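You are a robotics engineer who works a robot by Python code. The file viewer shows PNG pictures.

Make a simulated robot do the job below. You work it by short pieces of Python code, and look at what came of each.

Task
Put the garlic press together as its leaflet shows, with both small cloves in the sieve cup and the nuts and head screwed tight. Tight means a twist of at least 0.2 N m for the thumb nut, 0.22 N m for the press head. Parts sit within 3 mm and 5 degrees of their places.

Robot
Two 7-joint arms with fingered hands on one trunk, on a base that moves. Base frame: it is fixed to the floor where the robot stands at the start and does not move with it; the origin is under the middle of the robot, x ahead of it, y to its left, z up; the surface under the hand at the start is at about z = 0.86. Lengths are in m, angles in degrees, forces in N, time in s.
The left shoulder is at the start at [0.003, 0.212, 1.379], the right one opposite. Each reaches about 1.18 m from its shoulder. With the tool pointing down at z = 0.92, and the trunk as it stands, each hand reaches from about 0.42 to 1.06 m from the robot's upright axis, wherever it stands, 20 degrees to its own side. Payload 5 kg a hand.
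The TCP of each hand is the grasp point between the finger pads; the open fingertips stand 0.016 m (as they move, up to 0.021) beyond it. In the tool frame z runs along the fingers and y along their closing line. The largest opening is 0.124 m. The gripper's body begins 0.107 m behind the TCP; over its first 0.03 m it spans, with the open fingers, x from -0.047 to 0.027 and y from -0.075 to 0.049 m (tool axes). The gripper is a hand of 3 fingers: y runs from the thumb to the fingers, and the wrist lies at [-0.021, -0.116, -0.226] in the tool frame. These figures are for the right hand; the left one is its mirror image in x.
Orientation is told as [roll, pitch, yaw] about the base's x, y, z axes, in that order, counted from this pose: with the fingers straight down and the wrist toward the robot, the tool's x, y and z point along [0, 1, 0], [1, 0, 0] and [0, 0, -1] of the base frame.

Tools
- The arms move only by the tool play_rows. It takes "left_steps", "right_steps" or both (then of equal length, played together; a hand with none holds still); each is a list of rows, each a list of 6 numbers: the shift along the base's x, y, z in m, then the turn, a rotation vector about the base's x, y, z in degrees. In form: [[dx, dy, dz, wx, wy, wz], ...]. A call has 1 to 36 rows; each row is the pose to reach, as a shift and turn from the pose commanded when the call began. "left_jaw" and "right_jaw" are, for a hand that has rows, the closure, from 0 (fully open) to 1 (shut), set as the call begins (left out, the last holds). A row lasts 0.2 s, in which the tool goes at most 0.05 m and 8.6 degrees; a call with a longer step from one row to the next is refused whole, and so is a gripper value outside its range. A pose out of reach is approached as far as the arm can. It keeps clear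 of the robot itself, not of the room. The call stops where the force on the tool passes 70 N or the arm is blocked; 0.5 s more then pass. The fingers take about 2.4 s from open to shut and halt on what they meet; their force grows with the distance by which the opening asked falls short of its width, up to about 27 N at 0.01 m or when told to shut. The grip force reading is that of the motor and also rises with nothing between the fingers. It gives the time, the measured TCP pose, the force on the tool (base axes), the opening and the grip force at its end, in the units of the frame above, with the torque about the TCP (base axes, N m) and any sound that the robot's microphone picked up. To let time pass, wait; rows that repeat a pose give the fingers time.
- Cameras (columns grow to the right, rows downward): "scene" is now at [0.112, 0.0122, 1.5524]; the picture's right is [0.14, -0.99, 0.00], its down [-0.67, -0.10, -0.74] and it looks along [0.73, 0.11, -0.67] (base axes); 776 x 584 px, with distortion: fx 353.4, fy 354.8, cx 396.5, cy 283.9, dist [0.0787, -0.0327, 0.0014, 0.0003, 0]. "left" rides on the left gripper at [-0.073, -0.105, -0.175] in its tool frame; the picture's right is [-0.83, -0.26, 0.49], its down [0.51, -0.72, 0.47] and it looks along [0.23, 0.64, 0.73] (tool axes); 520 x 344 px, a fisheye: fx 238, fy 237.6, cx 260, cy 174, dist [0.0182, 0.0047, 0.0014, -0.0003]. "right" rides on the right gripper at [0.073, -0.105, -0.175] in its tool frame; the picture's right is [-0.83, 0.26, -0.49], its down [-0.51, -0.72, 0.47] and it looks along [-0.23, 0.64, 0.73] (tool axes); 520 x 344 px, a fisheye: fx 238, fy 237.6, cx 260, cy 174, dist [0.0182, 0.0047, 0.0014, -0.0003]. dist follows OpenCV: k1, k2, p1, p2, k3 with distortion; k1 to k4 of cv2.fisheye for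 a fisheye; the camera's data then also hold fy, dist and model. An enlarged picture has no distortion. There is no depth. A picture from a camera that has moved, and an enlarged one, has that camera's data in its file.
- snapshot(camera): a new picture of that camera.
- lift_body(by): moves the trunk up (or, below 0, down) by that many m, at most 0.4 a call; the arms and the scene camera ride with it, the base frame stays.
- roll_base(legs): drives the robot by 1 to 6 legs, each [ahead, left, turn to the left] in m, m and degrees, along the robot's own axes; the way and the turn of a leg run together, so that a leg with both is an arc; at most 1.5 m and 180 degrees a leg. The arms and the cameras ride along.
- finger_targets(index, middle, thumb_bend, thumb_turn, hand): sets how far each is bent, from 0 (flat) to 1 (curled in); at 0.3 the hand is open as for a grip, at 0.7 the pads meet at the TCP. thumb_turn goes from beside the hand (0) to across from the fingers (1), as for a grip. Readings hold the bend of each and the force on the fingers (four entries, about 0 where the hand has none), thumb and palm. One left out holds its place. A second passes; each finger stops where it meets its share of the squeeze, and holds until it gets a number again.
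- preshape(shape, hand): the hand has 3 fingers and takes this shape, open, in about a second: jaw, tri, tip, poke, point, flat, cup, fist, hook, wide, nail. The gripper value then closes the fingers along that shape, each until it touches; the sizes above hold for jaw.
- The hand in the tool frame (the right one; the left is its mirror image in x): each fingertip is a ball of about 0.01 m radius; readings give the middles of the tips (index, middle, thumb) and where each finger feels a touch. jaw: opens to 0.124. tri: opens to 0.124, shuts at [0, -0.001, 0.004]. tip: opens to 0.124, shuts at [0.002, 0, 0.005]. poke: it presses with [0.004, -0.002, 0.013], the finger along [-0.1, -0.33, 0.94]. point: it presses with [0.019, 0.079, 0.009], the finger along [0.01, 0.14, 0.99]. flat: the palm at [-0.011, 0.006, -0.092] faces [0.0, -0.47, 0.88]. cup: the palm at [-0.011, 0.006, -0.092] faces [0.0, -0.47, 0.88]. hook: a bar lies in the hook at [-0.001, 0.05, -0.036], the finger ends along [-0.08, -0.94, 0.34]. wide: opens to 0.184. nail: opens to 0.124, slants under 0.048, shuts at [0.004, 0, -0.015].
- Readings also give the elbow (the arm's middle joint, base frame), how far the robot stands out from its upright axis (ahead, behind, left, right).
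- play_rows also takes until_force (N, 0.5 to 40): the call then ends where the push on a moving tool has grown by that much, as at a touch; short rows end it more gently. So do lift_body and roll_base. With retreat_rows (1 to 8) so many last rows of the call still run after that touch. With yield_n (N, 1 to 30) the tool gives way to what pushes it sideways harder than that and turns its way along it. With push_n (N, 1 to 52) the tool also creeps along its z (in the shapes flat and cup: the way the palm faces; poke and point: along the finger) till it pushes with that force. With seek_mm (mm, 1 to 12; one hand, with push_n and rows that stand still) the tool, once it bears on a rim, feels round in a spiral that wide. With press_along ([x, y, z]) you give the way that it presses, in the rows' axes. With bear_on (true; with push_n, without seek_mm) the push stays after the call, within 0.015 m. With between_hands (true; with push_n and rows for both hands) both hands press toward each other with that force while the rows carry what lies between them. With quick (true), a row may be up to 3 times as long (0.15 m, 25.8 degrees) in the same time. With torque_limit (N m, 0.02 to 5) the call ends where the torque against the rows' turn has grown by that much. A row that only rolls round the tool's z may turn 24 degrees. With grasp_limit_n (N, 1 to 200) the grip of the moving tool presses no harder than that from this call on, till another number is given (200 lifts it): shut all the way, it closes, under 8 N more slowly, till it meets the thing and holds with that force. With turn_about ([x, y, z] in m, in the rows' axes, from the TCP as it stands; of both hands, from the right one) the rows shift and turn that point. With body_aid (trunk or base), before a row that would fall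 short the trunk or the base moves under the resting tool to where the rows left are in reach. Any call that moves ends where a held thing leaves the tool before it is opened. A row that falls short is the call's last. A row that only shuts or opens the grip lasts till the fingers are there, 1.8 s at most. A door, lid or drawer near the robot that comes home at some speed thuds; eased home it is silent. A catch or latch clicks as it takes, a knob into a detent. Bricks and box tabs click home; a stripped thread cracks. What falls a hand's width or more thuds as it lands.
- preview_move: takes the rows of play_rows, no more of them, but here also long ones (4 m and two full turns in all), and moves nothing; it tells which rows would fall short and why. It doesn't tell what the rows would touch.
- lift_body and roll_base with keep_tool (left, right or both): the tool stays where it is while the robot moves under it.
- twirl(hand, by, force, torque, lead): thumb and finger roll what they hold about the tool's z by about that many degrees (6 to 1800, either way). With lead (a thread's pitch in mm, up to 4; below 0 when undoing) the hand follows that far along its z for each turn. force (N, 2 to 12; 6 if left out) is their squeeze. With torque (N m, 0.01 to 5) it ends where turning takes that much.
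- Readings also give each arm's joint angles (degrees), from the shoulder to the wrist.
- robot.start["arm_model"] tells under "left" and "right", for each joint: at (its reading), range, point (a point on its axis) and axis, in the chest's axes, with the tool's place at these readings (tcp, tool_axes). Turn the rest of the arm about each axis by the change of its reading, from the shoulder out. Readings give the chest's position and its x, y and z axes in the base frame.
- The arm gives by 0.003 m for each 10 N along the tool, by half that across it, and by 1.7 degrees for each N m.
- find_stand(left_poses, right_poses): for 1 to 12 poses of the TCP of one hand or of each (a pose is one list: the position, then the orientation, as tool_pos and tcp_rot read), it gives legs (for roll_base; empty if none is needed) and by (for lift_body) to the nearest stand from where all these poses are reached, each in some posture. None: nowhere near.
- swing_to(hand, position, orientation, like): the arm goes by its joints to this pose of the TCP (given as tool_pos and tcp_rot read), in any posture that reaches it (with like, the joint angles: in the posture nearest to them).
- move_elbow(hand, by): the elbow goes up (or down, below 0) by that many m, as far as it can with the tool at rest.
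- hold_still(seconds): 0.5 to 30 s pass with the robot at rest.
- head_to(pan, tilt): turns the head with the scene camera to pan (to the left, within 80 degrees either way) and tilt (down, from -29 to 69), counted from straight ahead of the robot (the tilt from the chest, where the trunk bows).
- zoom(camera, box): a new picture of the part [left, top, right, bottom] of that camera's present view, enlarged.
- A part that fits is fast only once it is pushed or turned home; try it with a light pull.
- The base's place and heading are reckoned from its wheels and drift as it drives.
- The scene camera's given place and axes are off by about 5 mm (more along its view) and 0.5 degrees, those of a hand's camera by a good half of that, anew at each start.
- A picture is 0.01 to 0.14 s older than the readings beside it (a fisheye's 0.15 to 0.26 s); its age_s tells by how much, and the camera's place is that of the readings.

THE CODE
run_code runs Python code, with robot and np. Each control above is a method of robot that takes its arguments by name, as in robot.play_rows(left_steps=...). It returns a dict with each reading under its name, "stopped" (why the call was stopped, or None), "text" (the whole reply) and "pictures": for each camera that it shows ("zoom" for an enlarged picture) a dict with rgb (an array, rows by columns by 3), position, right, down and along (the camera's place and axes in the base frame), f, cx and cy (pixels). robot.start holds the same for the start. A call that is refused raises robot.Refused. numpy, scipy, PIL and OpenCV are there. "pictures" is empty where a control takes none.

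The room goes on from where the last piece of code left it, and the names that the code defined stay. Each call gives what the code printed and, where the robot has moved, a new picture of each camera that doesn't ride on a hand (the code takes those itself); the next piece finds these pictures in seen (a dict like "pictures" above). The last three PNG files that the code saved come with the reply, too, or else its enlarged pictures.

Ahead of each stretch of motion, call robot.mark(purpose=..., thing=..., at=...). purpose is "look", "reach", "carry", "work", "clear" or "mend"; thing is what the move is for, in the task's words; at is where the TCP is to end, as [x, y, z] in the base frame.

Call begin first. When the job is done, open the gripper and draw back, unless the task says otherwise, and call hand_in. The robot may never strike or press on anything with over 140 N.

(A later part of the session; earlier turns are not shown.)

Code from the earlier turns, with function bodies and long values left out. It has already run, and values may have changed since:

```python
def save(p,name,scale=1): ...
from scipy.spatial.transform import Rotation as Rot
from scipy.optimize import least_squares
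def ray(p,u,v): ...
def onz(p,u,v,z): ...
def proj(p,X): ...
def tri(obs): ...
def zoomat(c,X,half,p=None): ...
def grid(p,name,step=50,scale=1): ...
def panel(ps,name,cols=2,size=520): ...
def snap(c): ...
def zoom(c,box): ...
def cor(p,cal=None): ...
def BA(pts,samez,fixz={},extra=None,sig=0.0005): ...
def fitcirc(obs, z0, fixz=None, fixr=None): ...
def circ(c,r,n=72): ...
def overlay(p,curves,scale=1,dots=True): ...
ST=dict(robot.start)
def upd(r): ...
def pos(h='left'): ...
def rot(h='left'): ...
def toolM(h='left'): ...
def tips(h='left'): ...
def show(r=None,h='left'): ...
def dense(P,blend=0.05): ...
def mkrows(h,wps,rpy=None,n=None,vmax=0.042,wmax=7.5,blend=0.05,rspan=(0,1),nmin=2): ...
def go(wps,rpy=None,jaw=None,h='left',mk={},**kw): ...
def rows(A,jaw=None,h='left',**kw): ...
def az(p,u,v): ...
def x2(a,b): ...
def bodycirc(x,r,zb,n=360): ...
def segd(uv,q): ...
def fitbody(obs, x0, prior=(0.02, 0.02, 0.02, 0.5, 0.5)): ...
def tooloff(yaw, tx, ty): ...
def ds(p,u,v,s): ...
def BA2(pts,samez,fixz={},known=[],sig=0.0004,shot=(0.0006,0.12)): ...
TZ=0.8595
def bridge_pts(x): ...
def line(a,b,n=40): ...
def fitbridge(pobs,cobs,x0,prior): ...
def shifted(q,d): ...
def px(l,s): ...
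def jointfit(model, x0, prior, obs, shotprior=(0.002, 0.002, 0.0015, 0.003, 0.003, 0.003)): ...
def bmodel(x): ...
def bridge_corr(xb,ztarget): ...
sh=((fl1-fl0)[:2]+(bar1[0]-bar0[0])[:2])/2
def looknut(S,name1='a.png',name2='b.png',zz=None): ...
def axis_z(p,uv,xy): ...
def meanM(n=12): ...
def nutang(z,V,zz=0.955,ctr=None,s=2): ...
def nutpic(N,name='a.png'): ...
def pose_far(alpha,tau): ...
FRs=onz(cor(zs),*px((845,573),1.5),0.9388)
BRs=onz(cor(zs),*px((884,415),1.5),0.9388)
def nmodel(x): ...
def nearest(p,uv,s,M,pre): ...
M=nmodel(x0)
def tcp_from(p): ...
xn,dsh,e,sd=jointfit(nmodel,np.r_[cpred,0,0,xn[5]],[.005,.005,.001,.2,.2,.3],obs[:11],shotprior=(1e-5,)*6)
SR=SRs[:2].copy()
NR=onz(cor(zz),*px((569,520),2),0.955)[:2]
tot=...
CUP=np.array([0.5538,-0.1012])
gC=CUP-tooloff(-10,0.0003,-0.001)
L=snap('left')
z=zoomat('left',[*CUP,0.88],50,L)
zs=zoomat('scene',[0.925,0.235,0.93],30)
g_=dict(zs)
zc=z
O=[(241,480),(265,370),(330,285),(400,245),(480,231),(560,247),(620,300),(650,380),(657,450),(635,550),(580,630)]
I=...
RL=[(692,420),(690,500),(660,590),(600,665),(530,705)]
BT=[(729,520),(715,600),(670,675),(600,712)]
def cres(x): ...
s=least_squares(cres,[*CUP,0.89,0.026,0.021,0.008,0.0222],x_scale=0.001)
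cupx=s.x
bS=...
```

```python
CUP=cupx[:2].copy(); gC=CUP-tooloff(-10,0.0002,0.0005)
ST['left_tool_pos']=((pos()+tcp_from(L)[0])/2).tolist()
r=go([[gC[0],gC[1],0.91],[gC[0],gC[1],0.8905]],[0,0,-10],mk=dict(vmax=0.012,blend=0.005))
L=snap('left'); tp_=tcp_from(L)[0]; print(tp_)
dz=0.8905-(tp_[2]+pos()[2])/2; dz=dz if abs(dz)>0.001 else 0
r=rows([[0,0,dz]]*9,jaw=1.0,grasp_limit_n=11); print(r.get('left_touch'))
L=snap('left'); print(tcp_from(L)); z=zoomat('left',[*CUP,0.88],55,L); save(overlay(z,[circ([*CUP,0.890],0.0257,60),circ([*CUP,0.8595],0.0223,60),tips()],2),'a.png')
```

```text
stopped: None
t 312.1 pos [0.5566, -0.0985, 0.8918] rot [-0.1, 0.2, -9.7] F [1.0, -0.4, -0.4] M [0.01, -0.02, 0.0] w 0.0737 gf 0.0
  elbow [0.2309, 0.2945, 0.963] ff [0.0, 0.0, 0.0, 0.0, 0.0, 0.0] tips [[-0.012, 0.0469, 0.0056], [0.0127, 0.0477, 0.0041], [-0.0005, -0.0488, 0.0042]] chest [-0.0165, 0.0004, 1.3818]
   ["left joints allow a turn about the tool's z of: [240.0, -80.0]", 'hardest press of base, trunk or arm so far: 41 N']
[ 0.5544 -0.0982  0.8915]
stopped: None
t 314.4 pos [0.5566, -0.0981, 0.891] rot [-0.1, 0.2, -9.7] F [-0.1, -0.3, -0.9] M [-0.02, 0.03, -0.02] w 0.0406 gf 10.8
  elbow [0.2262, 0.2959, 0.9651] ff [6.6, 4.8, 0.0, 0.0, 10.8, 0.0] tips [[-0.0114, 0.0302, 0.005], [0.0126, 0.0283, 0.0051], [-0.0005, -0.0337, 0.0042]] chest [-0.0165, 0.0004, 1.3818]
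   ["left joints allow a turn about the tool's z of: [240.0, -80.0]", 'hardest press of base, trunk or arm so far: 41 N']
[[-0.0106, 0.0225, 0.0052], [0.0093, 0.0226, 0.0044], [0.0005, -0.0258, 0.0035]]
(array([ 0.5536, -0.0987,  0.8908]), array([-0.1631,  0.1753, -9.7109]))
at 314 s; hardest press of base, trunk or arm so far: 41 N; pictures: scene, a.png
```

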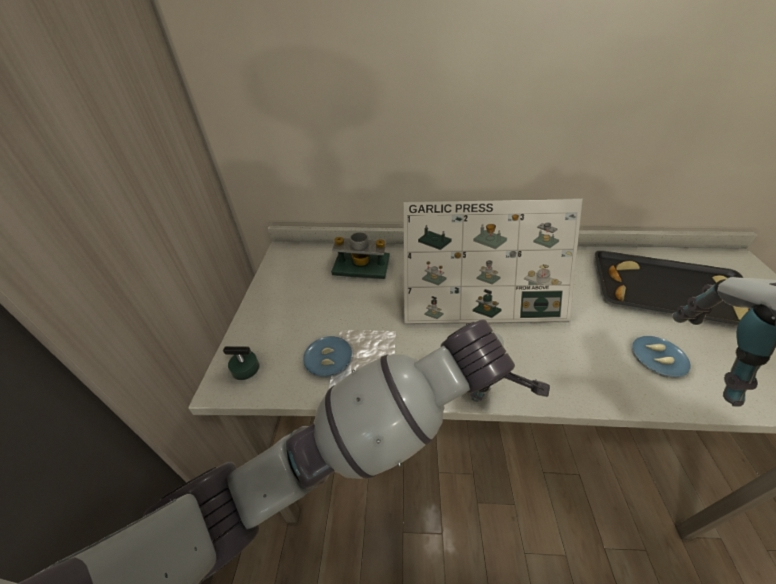

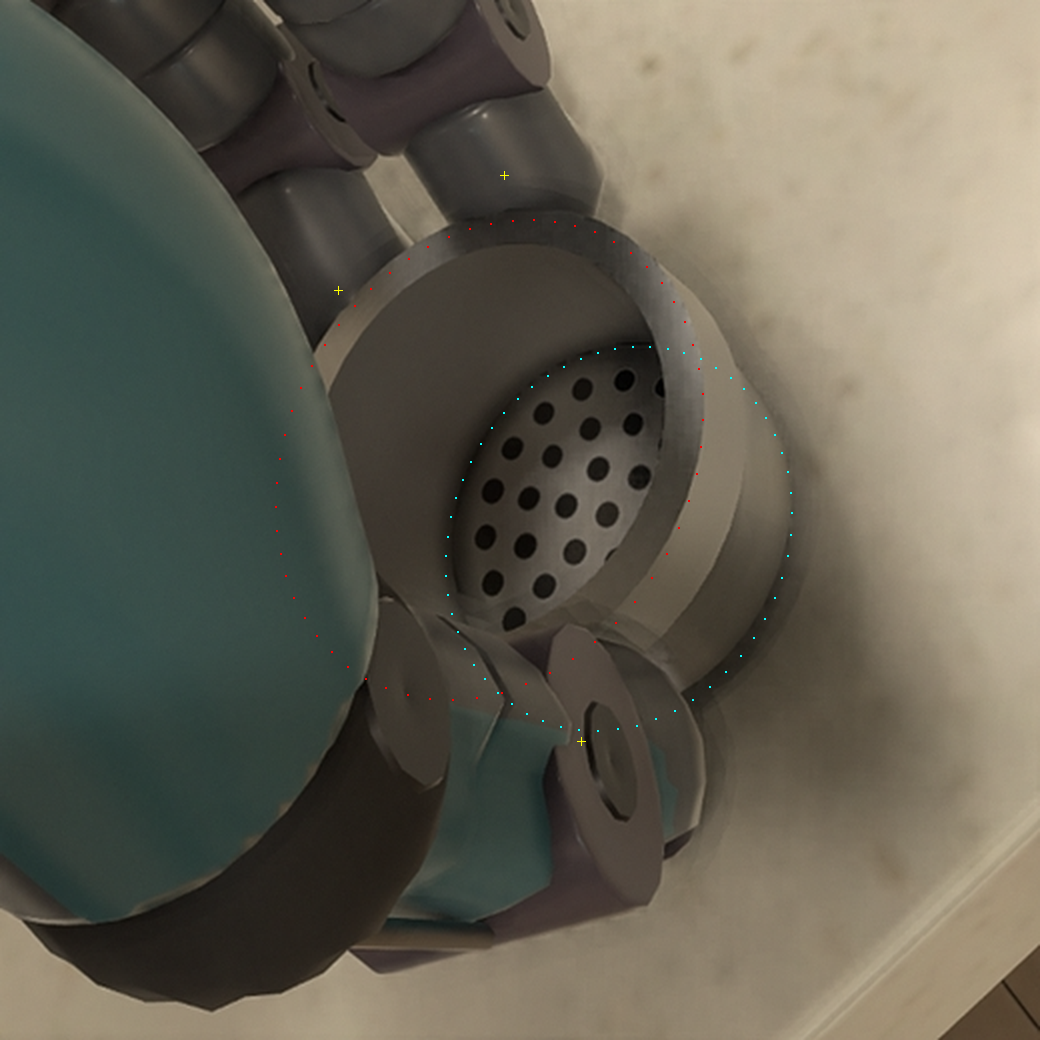

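```python
off_c=rot().inv().apply(np.r_[CUP+[0.0008,0],0.890]-pos()); print(off_c)
BC0=bS[0][:2].copy()
T=np.r_[BC0,0.968+0.0306+0.007]-Rot.from_euler('z',-10,degrees=True).apply(off_c); print(T)
robot.mark(purpose='carry',thing='sieve cup',at=[T[0],T[1],0.979])
p=pos()
r=go([[p[0],p[1],0.965],[0.60,0.04,1.01],[0.72,0.225,1.035],[T[0],T[1],1.035],T],[0,0,-10],mk=dict(vmax=0.043,blend=0.06))
L=snap('left'); print(tcp_from(L)); cc=pos()+rot().apply(off_c)
z=zoomat('left',[*BC0,0.985],60,L); cs=[circ(cc,0.0257,60),circ(cc-[0,0,0.0306],0.0223,60),circ([*BC0,0.968],0.0262,60),circ([*BC0,0.968],0.023,60)]
save(overlay(z,cs,2),'a.png')
zs=zoomat('scene',[*BC0,0.975],20); g_=dict(zs); g_['rgb']=np.clip(255*(zs['rgb']/255.)**0.75,0,255); save(overlay(g_,cs,1.5),'b.png')
```

```text
[-0.001  -0.0003 -0.001 ]
[0.9241 0.2386 1.0066]
stopped: None
t 318.8 pos [0.9233, 0.2379, 1.0065] rot [-0.1, -0.2, -9.8] F [0.0, 0.2, 0.2] M [-0.01, 0.0, -0.02] w 0.0407 gf 10.9
  elbow [0.3888, 0.3666, 1.139] ff [6.3, 5.0, 0.1, 0.1, 10.6, 0.0] tips [[-0.0114, 0.0302, 0.005], [0.0126, 0.0283, 0.0051], [-0.0005, -0.0337, 0.0042]] chest [-0.0166, 0.0006, 1.3819]
   ["left joints allow a turn about the tool's z of: [50.0, -100.0]", 'hardest press of base, trunk or arm so far: 41 N']
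(array([0.9218, 0.239 , 1.0065]), array([-0.0326, -0.1507, -9.7721]))
at 319 s; hardest press of base, trunk or arm so far: 41 N; pictures: scene, a.png, b.png
```

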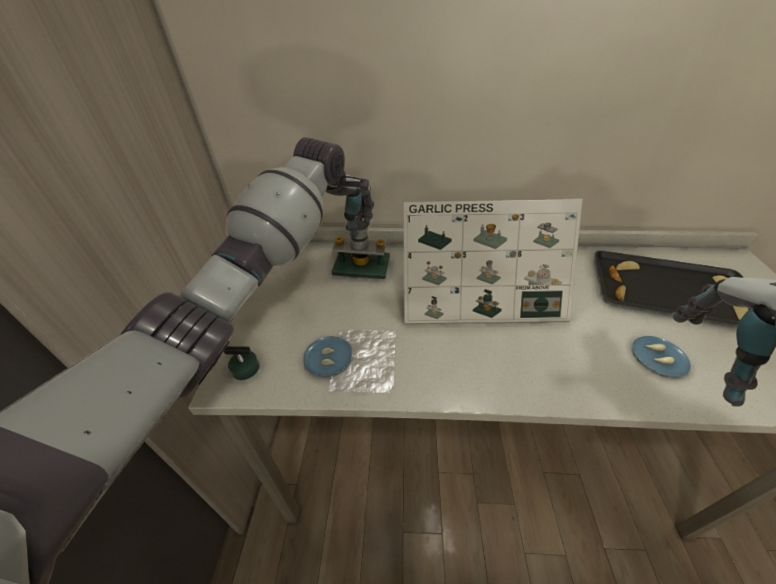

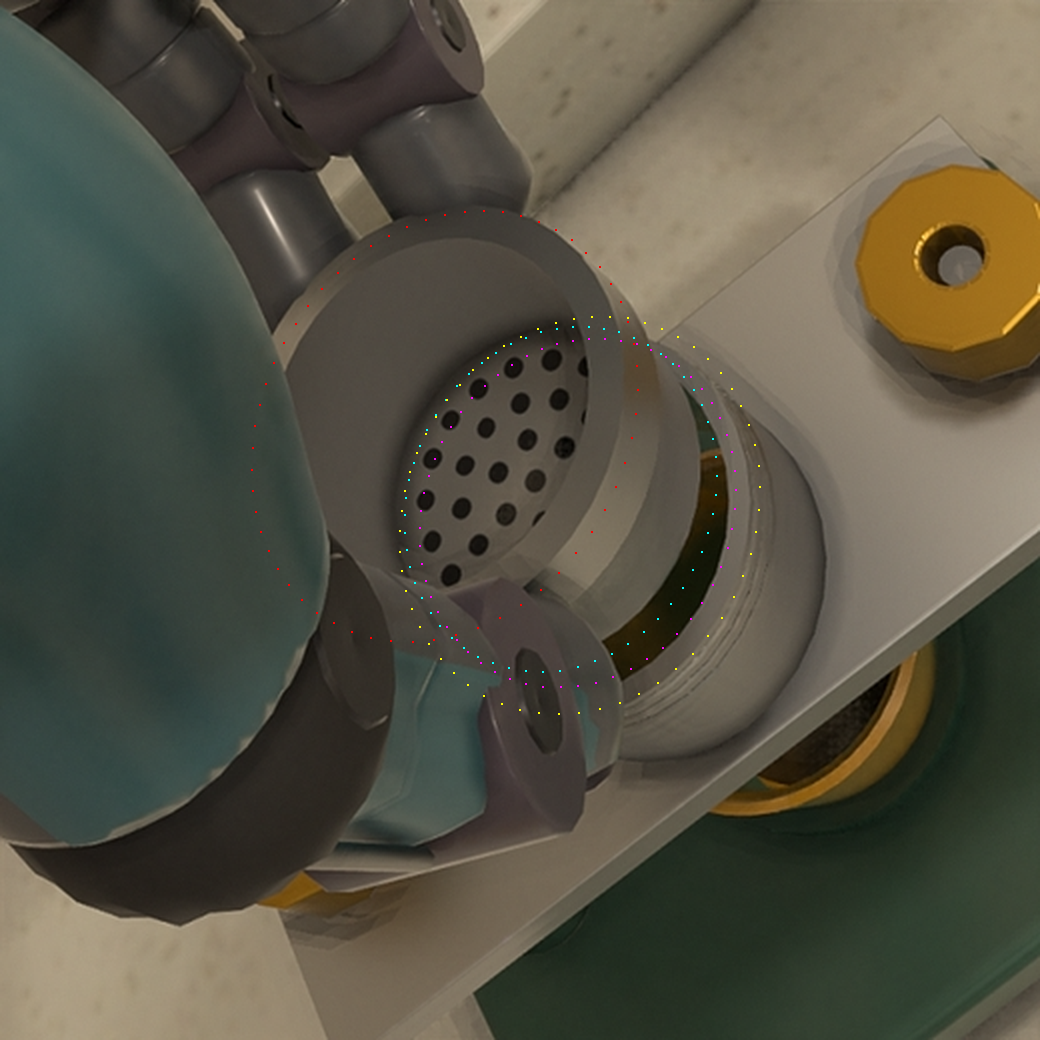

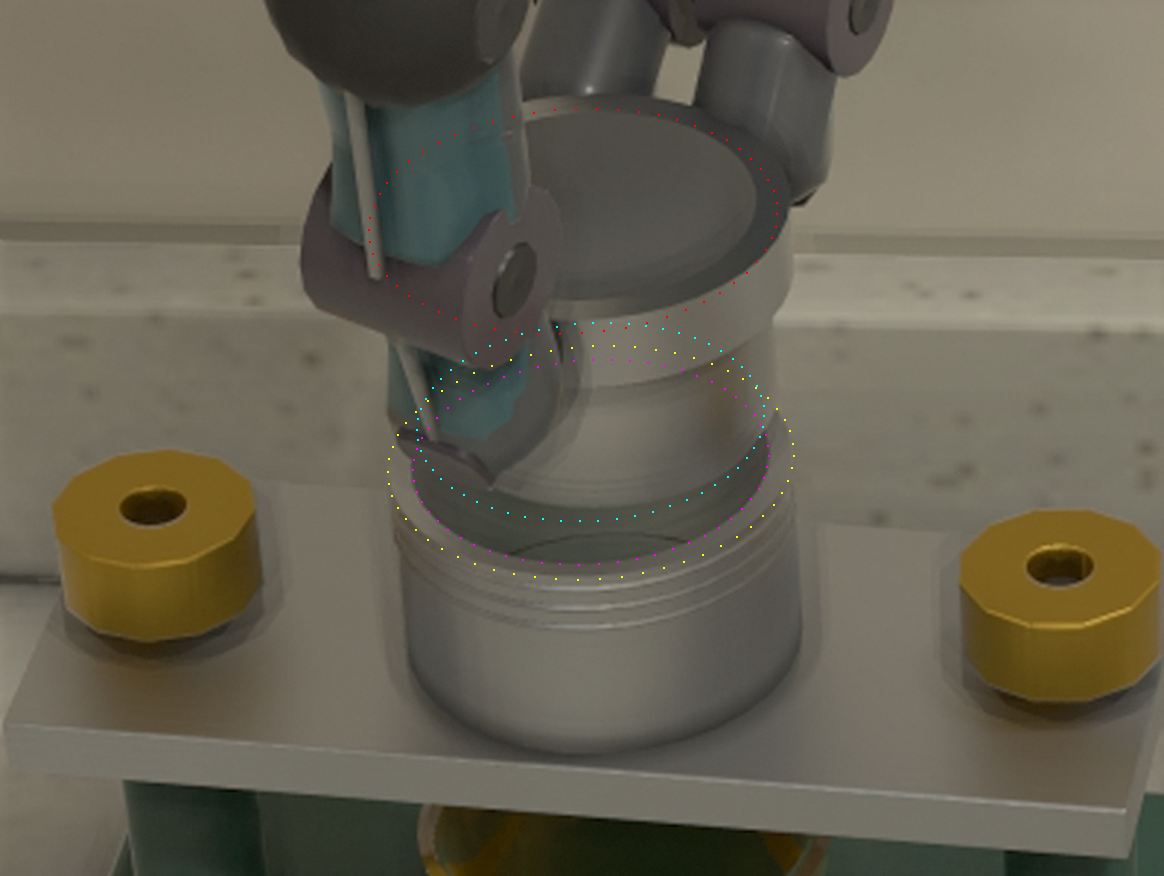

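```python
print(cc, BC0)
print(pos(), rot())
save(z,'z.png',2); save(zs,'zs.png',1.5)
```

```text
[0.9223 0.2377 1.0055] [0.9231 0.2384]
[0.9233 0.2379 1.0065] Rotation.from_matrix(array([[ 0.9854,  0.1702, -0.0031],
                            [-0.1702,  0.9854,  0.0023],
                            [ 0.0035, -0.0017,  1.    ]]))
at 319 s; hardest press of base, trunk or arm so far: 41 N; pictures: z.png, zs.png
```

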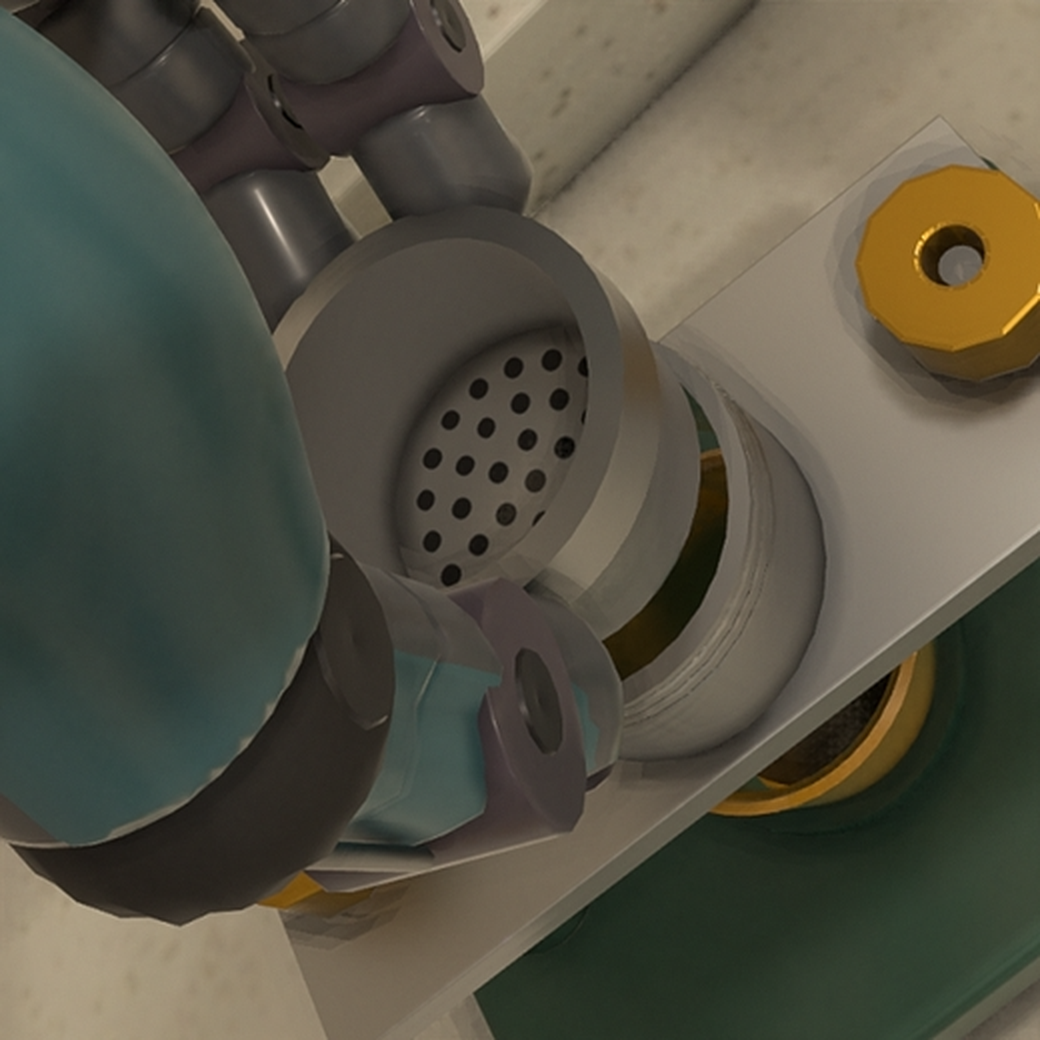

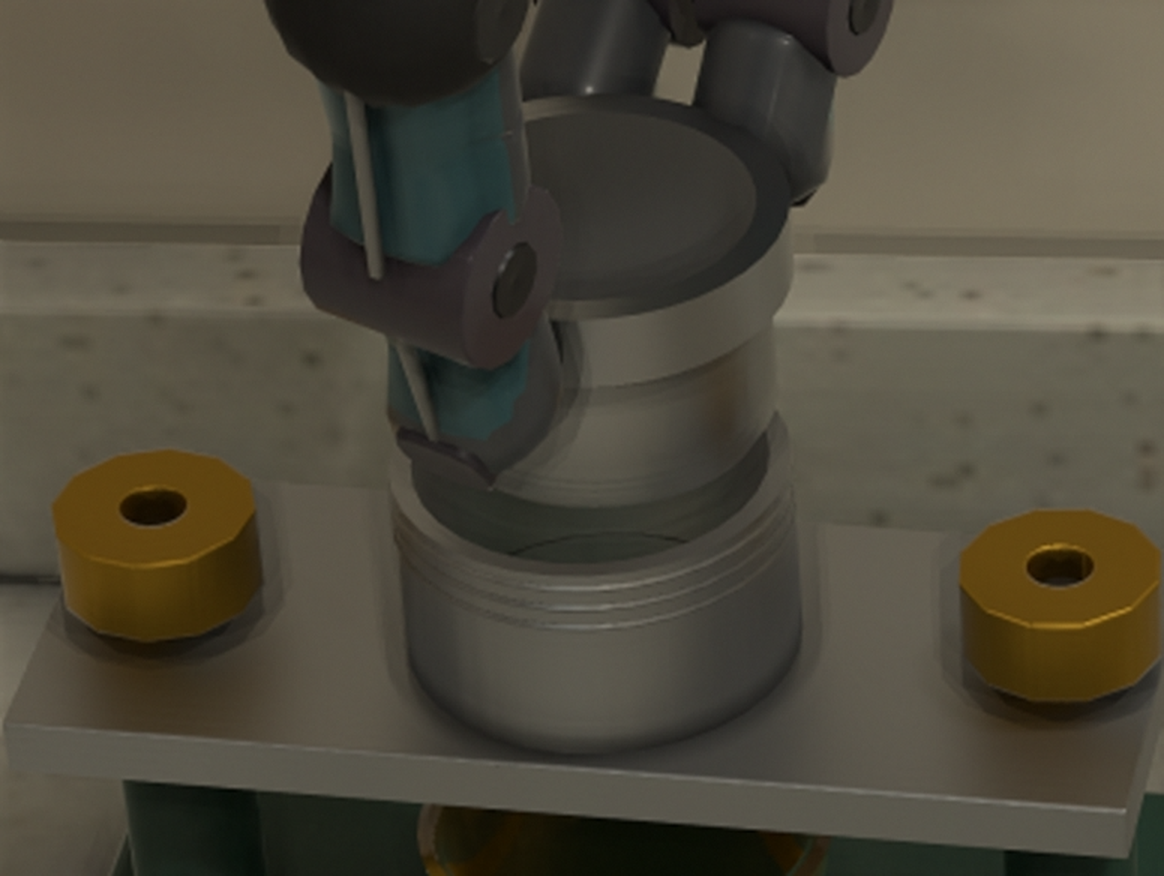

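```python
def model(x):
    c=x[:3]; b=np.array([x[3],x[4],0.968]); R=Rot.from_rotvec([x[5],x[6],0]).as_matrix()
    def cr(dz,r): return c+(circ([0,0,dz],r))@R.T
    return dict(rim=cr(0,0.0257),bot=cr(-0.0306,0.0223),bi=circ(b,0.023),bo=circ(b,0.026),bb=circ([x[3],x[4],0.9388],0.0265),nr=np.array([[x[3]+0.0039,x[4]-0.0607,0.955]]),nl=np.array([[x[3],x[4]+0.06,0.955]]))
obs=[(z,'rim',[(285,325),(350,248),(460,206),(540,225),(600,295),(626,390),(605,480),(550,560)],2,0.5),
(z,'bot',[(685,395),(700,470),(680,555),(640,610)],2,0.5),
(z,'bi',[(728,490),(705,600),(650,665)],2,0.5),(z,'bo',[(700,360),(752,490),(735,590)],2,0.3),
(z,'bb',[(825,560),(800,660),(750,730),(690,757)],2,0.3),
(z,'nr',[(951,256)],2,0.3),
(zs,'rim',[(525,100),(600,95),(700,110),(770,160),(790,205),(760,265),(690,303),(600,320)],1.5,0.5),
(zs,'bot',[(500,490),(600,505),(680,492),(750,455)],1.5,0.5),
(zs,'bi',[(412,470),(470,535),(590,562),(690,540),(765,470)],1.5,0.5),
(zs,'bo',[(390,470),(450,540),(590,577),(720,540),(790,450)],1.5,0.3),
(zs,'bb',[(408,650),(470,725),(590,752),(720,725),(800,640)],1.5,0.3),
(zs,'nr',[(1060,565)],1.5,0.3),(zs,'nl',[(153,507)],1.5,0.3)]
x,sh,rms,sd=jointfit(model,[*cc,*BC0,0,0],[0.005,0.005,0.005,0.003,0.003,0.05,0.05],obs)
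print(x,sh,rms,sd)
M=model(x); print('bottom centre',M['bot'][:-1].mean(0),'barrel',x[3:5], 'tilt deg',np.degrees(x[5:7]))
save(overlay(zs,[M[k] for k in ('rim','bot','bi','bo','bb','nr','nl')],1.5),'a.png')
save(overlay(z,[M[k] for k in ('rim','bot','bi','bo','bb','nr')],2),'b.png')
```

```text
Traceback (most recent call last):
  File "code91", line 16, in <module>
    x,sh,rms,sd=jointfit(model,[*cc,*BC0,0,0],[0.005,0.005,0.005,0.003,0.003,0.05,0.05],obs)
                ~~~~~~~~^^^^^^^^^^^^^^^^^^^^^^^^^^^^^^^^^^^^^^^^^^^^^^^^^^^^^^^^^^^^^^^^^^^^
  File "code25", line 21, in jointfit
    s=least_squares(res,np.r_[x0,np.zeros(6)],x_scale=np.r_[np.array(prior)*0.1,np.array(shotprior)*0.3],loss='soft_l1')
  File "code25", line 20, in res
    return np.r_[out,(y[:n]-np.array(x0))/np.array(prior),y[n:]/np.array(shotprior)]
           ~~~~~^^^^^^^^^^^^^^^^^^^^^^^^^^^^^^^^^^^^^^^^^^^^^^^^^^^^^^^^^^^^^^^^^^^^
ValueError: setting an array element with a sequence. The requested array has an inhomogeneous shape after 1 dimensions. The detected shape was (52,) + inhomogeneous part.
at 319 s; hardest press of base, trunk or arm so far: 41 N; pictures: none, as the robot has not moved
```

```python
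obs=[(p,k,(l[0] if len(l)==1 else l),s,w) for p,k,l,s,w in obs]
x,sh,rms,sd=jointfit(model,[*cc,*BC0,0,0],[0.005,0.005,0.005,0.003,0.003,0.05,0.05],obs)
print(x,sh,rms,sd)
M=model(x); print('bottom centre',M['bot'][:-1].mean(0),'barrel',x[3:5], 'tilt deg',np.degrees(x[5:7]))
save(overlay(zs,[M[k] for k in ('rim','bot','bi','bo','bb','nr','nl')],1.5),'a.png')
save(overlay(z,[M[k] for k in ('rim','bot','bi','bo','bb','nr')],2),'b.png')
```

```text
[ 0.9264  0.2371  1.0049  0.9242  0.2386  0.0208 -0.0068] [ 0.001  -0.0017  0.0014 -0.0001 -0.     -0.    ] 0.8098892483856923 [0.0009 0.0003 0.0007 0.0004 0.0002 0.0141 0.0097]
bottom centre [0.9266 0.2377 0.9743] barrel [0.9242 0.2386] tilt deg [ 1.191 -0.39 ]
at 319 s; hardest press of base, trunk or arm so far: 41 N; pictures: a.png, b.png
```

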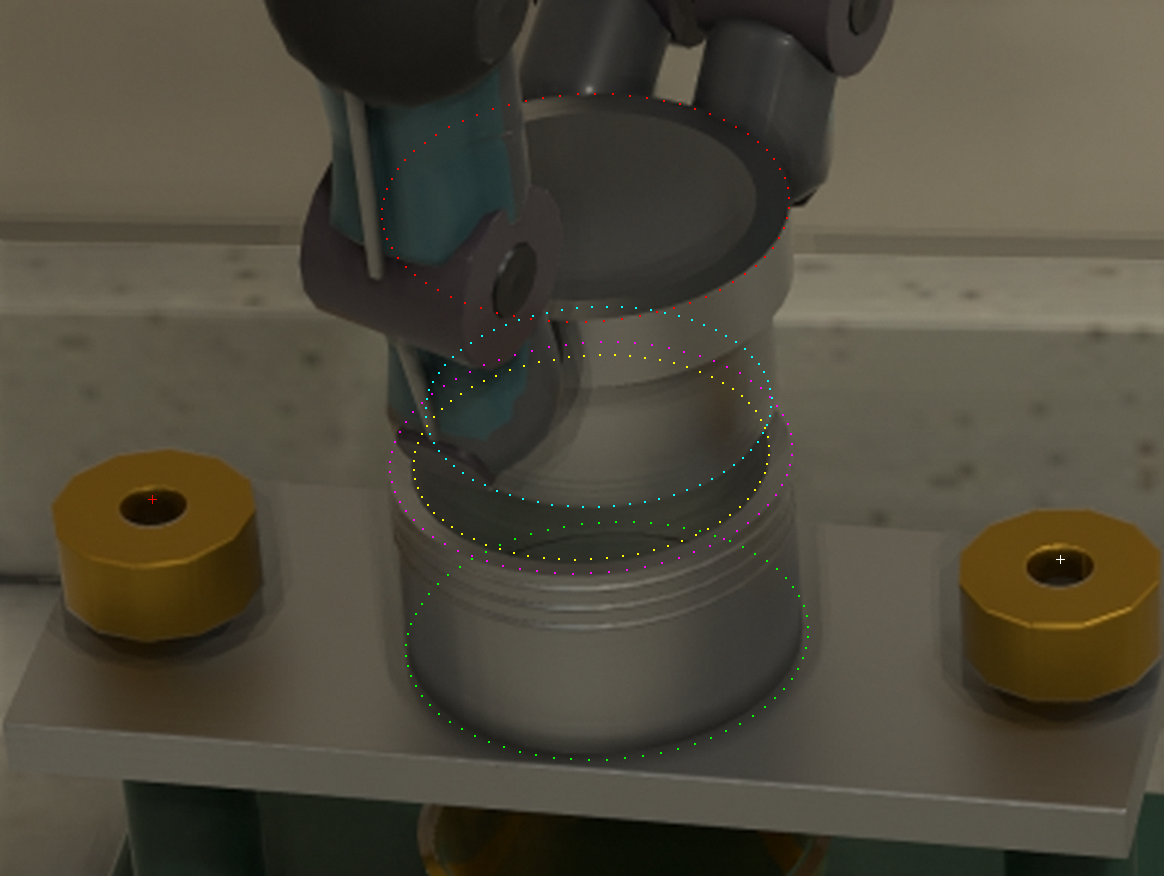

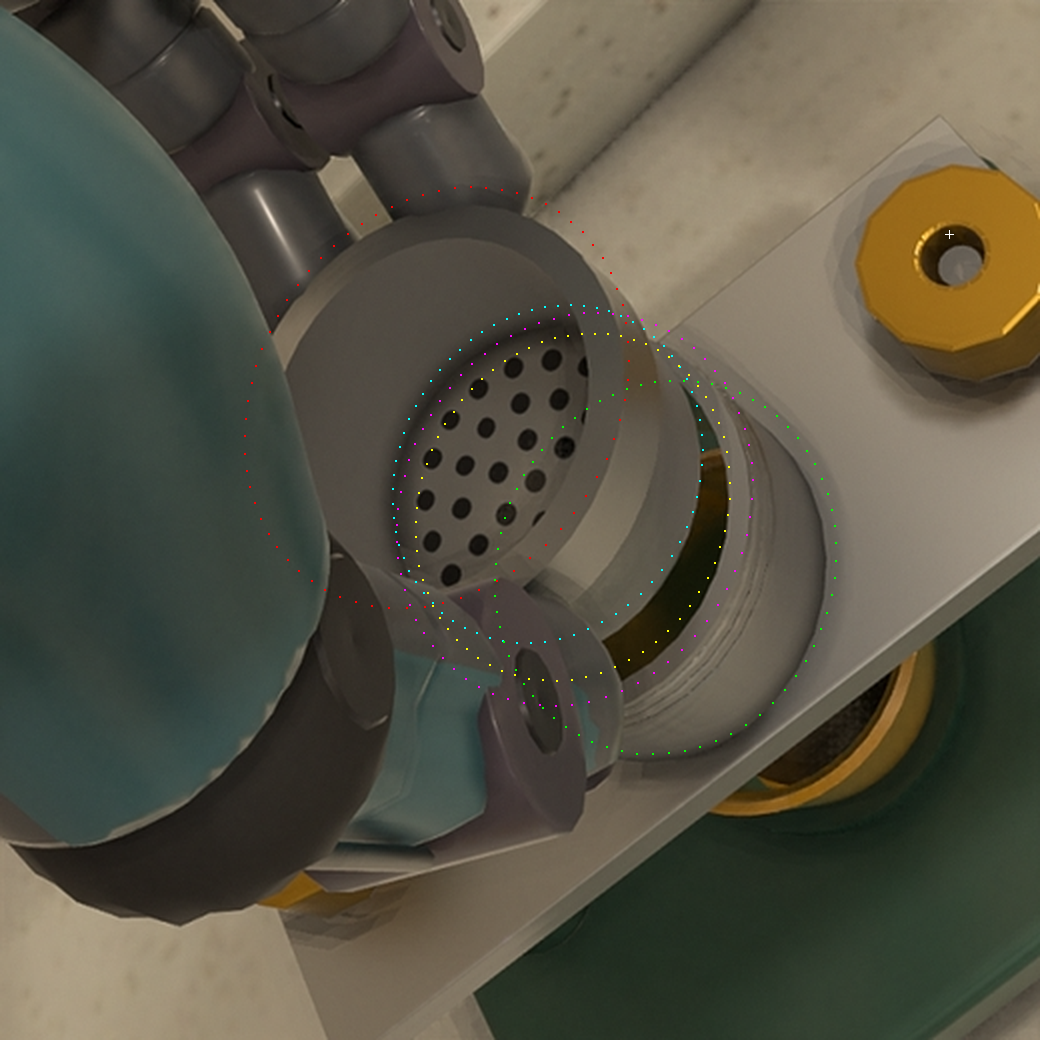

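```python
robot.mark(purpose='carry',thing='sieve cup',at=[0.9213,0.2389,0.979])
A=[[-0.0012,0.0006,-0.001],[-0.002,0.001,-0.003]]+[[-0.002,0.001,-d] for d in (0.006,0.009,0.013,0.017,0.021,0.025,0.028)]
r=rows(A,until_force=3)
z=zoomat('left',[0.923,0.2384,0.975],55); zs=zoomat('scene',[0.923,0.2384,0.97],22)
print(tcp_from(snap('left')))
save(z,'z.png',2); save(zs,'zs.png',1.5)
```

```text
stopped: stopped in row 6 (left hand): the force on the tool changed by as much as was asked; the commanded pose now lies on the row's line, as far along as the tool got
t 320.5 pos [0.9202, 0.2403, 0.9992] rot [0.2, -0.2, -10.3] F [-0.3, 0.9, 1.2] M [-0.02, 0.02, -0.03] w 0.0408 gf 10.5
  elbow [0.385, 0.3704, 1.1352] ff [6.5, 5.3, 0.1, 0.0, 10.9, 0.0] tips [[-0.0114, 0.0302, 0.005], [0.0126, 0.0283, 0.0051], [-0.0005, -0.0337, 0.0042]] chest [-0.0162, 0.0004, 1.3815]
   ["left joints allow a turn about the tool's z of: [60.0, -100.0]", 'hardest press of base, trunk or arm so far: 41 N', "stopped in row 6 (left hand): the force on the tool changed by as much as was asked; the commanded pose now lies on the row's line, as far along as the tool got"]
(array([0.9194, 0.2399, 0.9982]), array([  0.0772,  -0.1073, -10.2911]))
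at 320 s; hardest press of base, trunk or arm so far: 41 N; pictures: scene, z.png, zs.png
```

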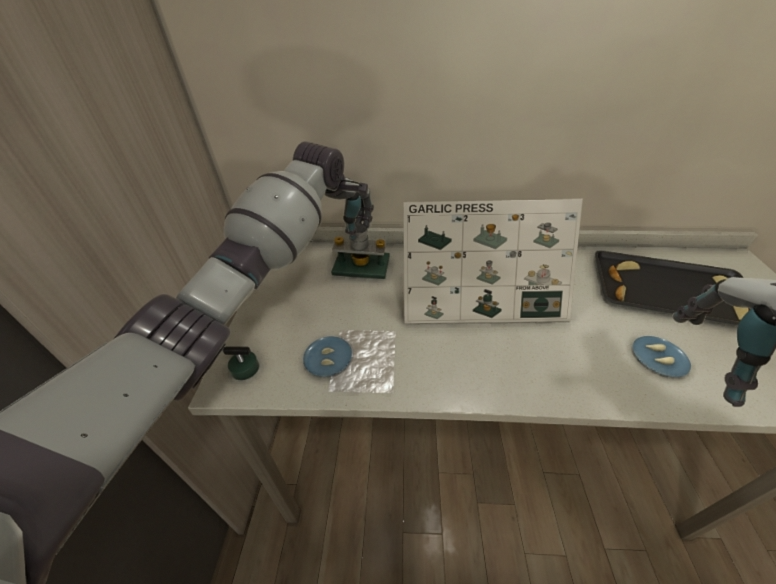

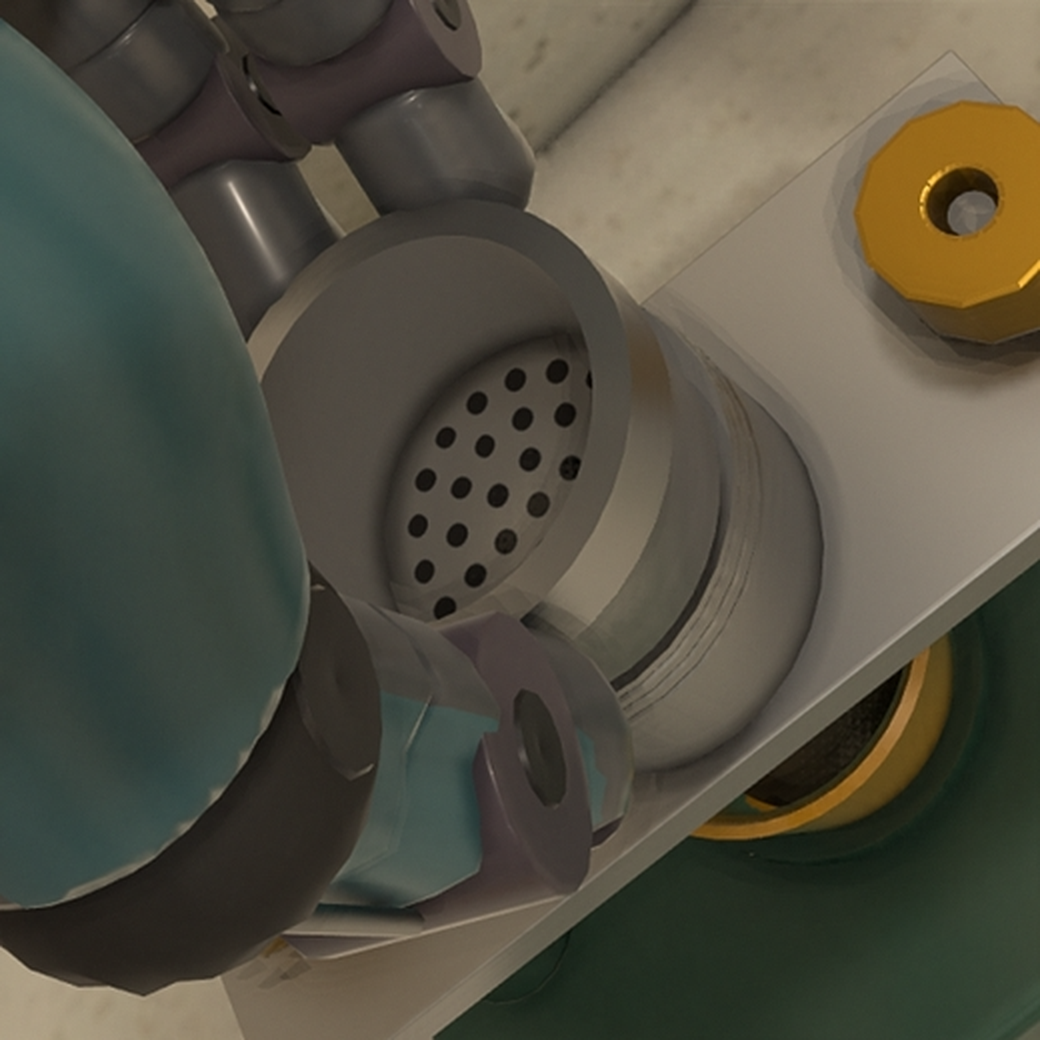

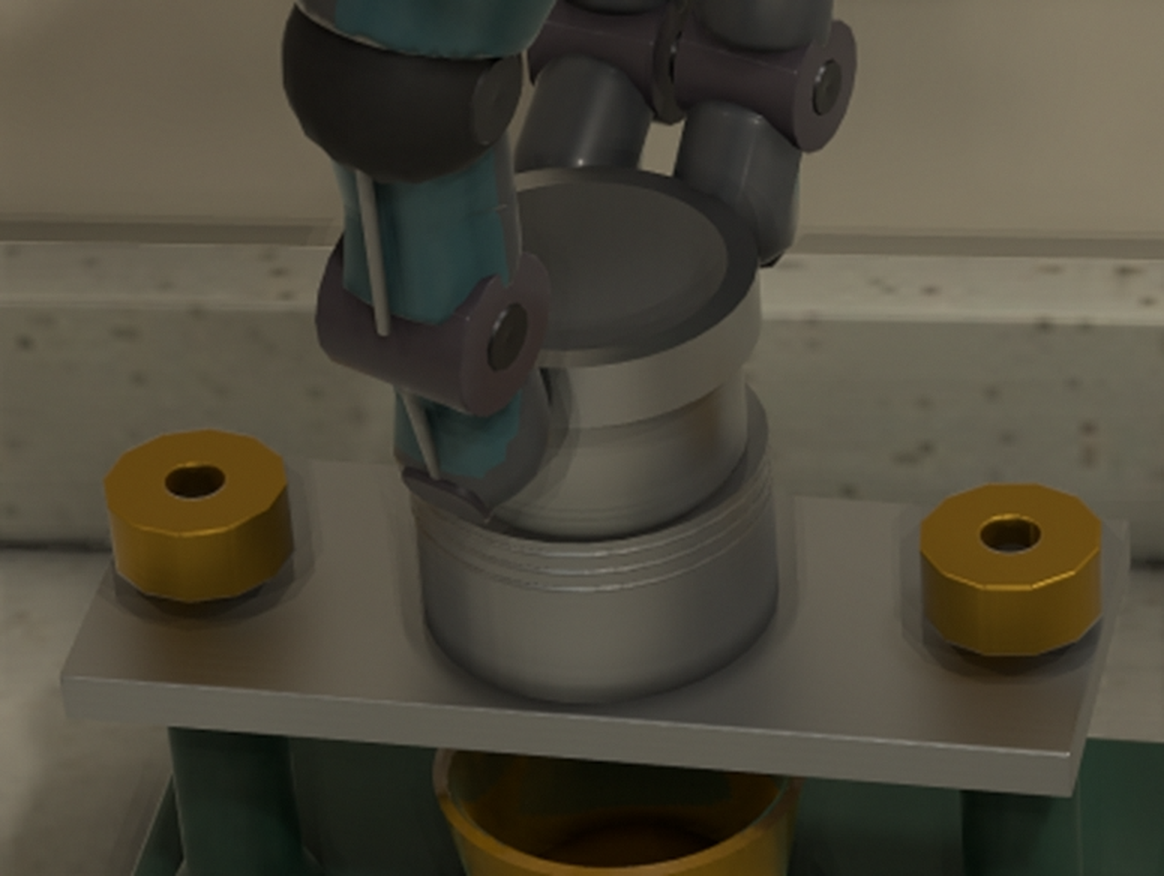

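```python
z2=zoomat('left',[0.912,0.225,0.968],28); zs2=zoomat('scene',[0.915,0.2384,0.968],11)
save(z2,'z.png',2); save(zs2,'zs.png',1.5)
import cv2
def enh(p,name,scale):
    im=p['rgb'].astype(np.float32); lo,hi=np.percentile(im,1),np.percentile(im,99); im=np.clip((im-lo)/(hi-lo),0,1)**0.8*255
    save({'rgb':im},name,scale)
enh(z2,'z.png',2); enh(zs2,'zs.png',1.5)
```

```text
at 320 s; hardest press of base, trunk or arm so far: 41 N; pictures: z.png, zs.png
```

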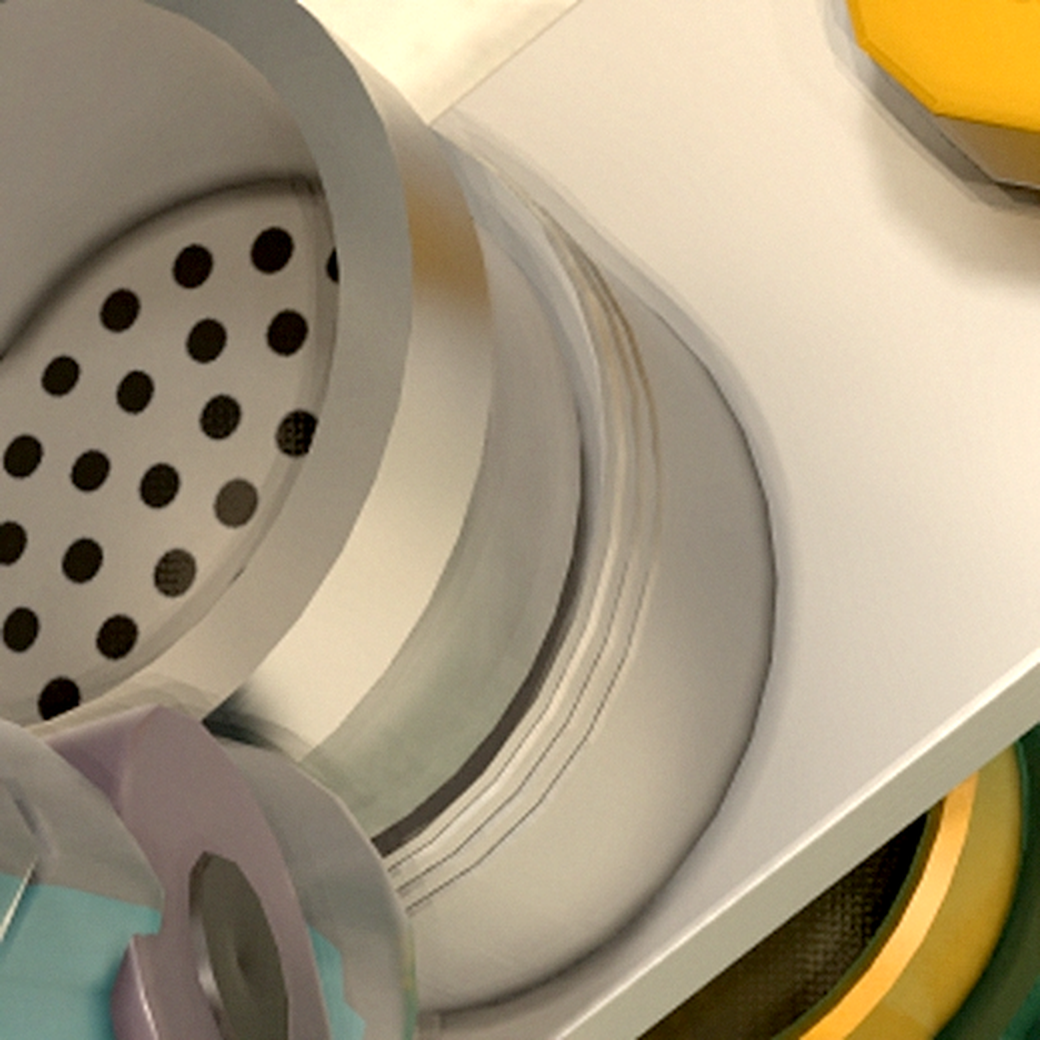

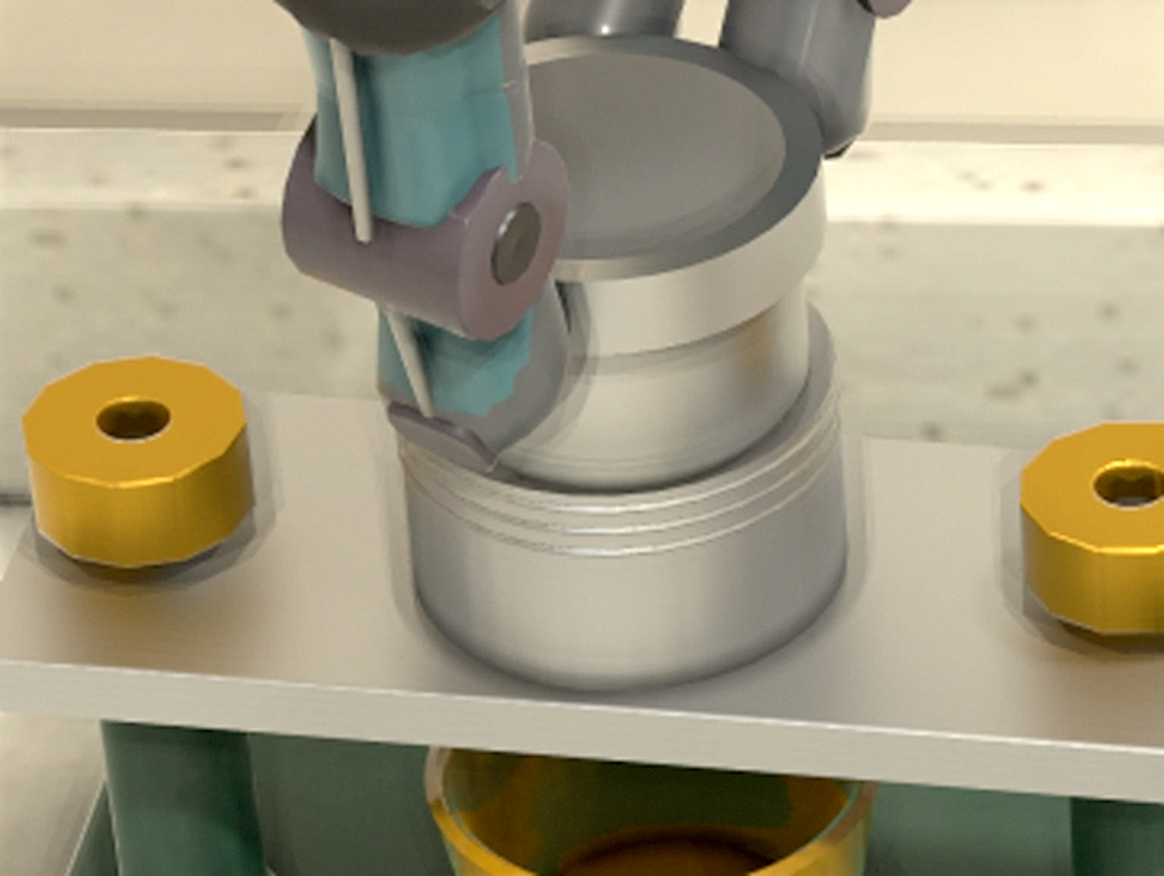

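```python
def model(x):
    bc=np.array([x[0],x[1],0.968+x[2]]); b=np.array([x[3],x[4],0.968]); R=Rot.from_rotvec([x[5],x[6],0]).as_matrix()
    def cr(dz,r): return bc+(circ([0,0,dz],r))@R.T
    return dict(rim=cr(0.0306,0.0257),rl=cr(0.0209,0.0257),bot=cr(0,0.0223),bi=circ(b,0.023),bo=circ(b,x[7]),bb=circ([x[3],x[4],0.9388],x[7]))
obs=[(z2,'bot',[(373,838),(440,785),(500,717),(545,640),(573,565),(582,480),(578,410),(560,335)],2,0.5),
(z2,'bo',[(385,857),(450,805),(515,735),(560,660),(590,580),(603,490),(600,400),(580,315),(545,240)],2,0.5),
(z2,'rim',[(300,2),(360,70),(400,170),(412,280),(400,400),(360,520),(300,620),(230,695)],2,0.2),
(z2,'bb',[(660,315),(745,430),(776,570),(760,730),(700,850),(610,945),(500,1003)],2,0.2),
(zs2,'bot',[(505,466),(560,484),(620,490),(690,479),(750,448),(790,410),(808,370)],1.5,0.6),
(zs2,'bo',[(500,478),(560,494),(620,498),(700,485),(770,450),(815,405),(835,360),(812,305)],1.5,0.6),
(zs2,'rim',[(530,45),(620,36),(720,48),(790,85),(822,140),(800,205),(740,250),(660,275),(570,282)],1.5,0.3),
(zs2,'bb',[(415,590),(460,645),(540,682),(620,690),(720,673),(810,620),(847,555)],1.5,0.3)]
x,sh,rms,sd=jointfit(model,[0.922,0.238,0,0.924,0.2385,0,0,0.026],[0.005,0.005,0.0002,0.003,0.003,0.05,0.05,0.0005],obs)
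print(x,sh,rms,sd); print('offset',x[:2]-x[3:5])
M=model(x)
save(overlay(zs2,[M[k] for k in ('rim','bot','bi','bo','bb')],1.5),'a.png')
save(overlay(z2,[M[k] for k in ('rim','bot','bi','bo','bb')],2),'b.png')
```

```text
[ 0.9219  0.2377  0.      0.9239  0.2388 -0.0002 -0.0047  0.0257] [ 0.0002 -0.0017  0.0006 -0.0006  0.0006 -0.0004] 0.7664679225826782 [0.0003 0.0002 0.0002 0.0003 0.0003 0.0089 0.009  0.0002]
offset [-0.002  -0.0011]
at 320 s; hardest press of base, trunk or arm so far: 41 N; pictures: a.png, b.png
```

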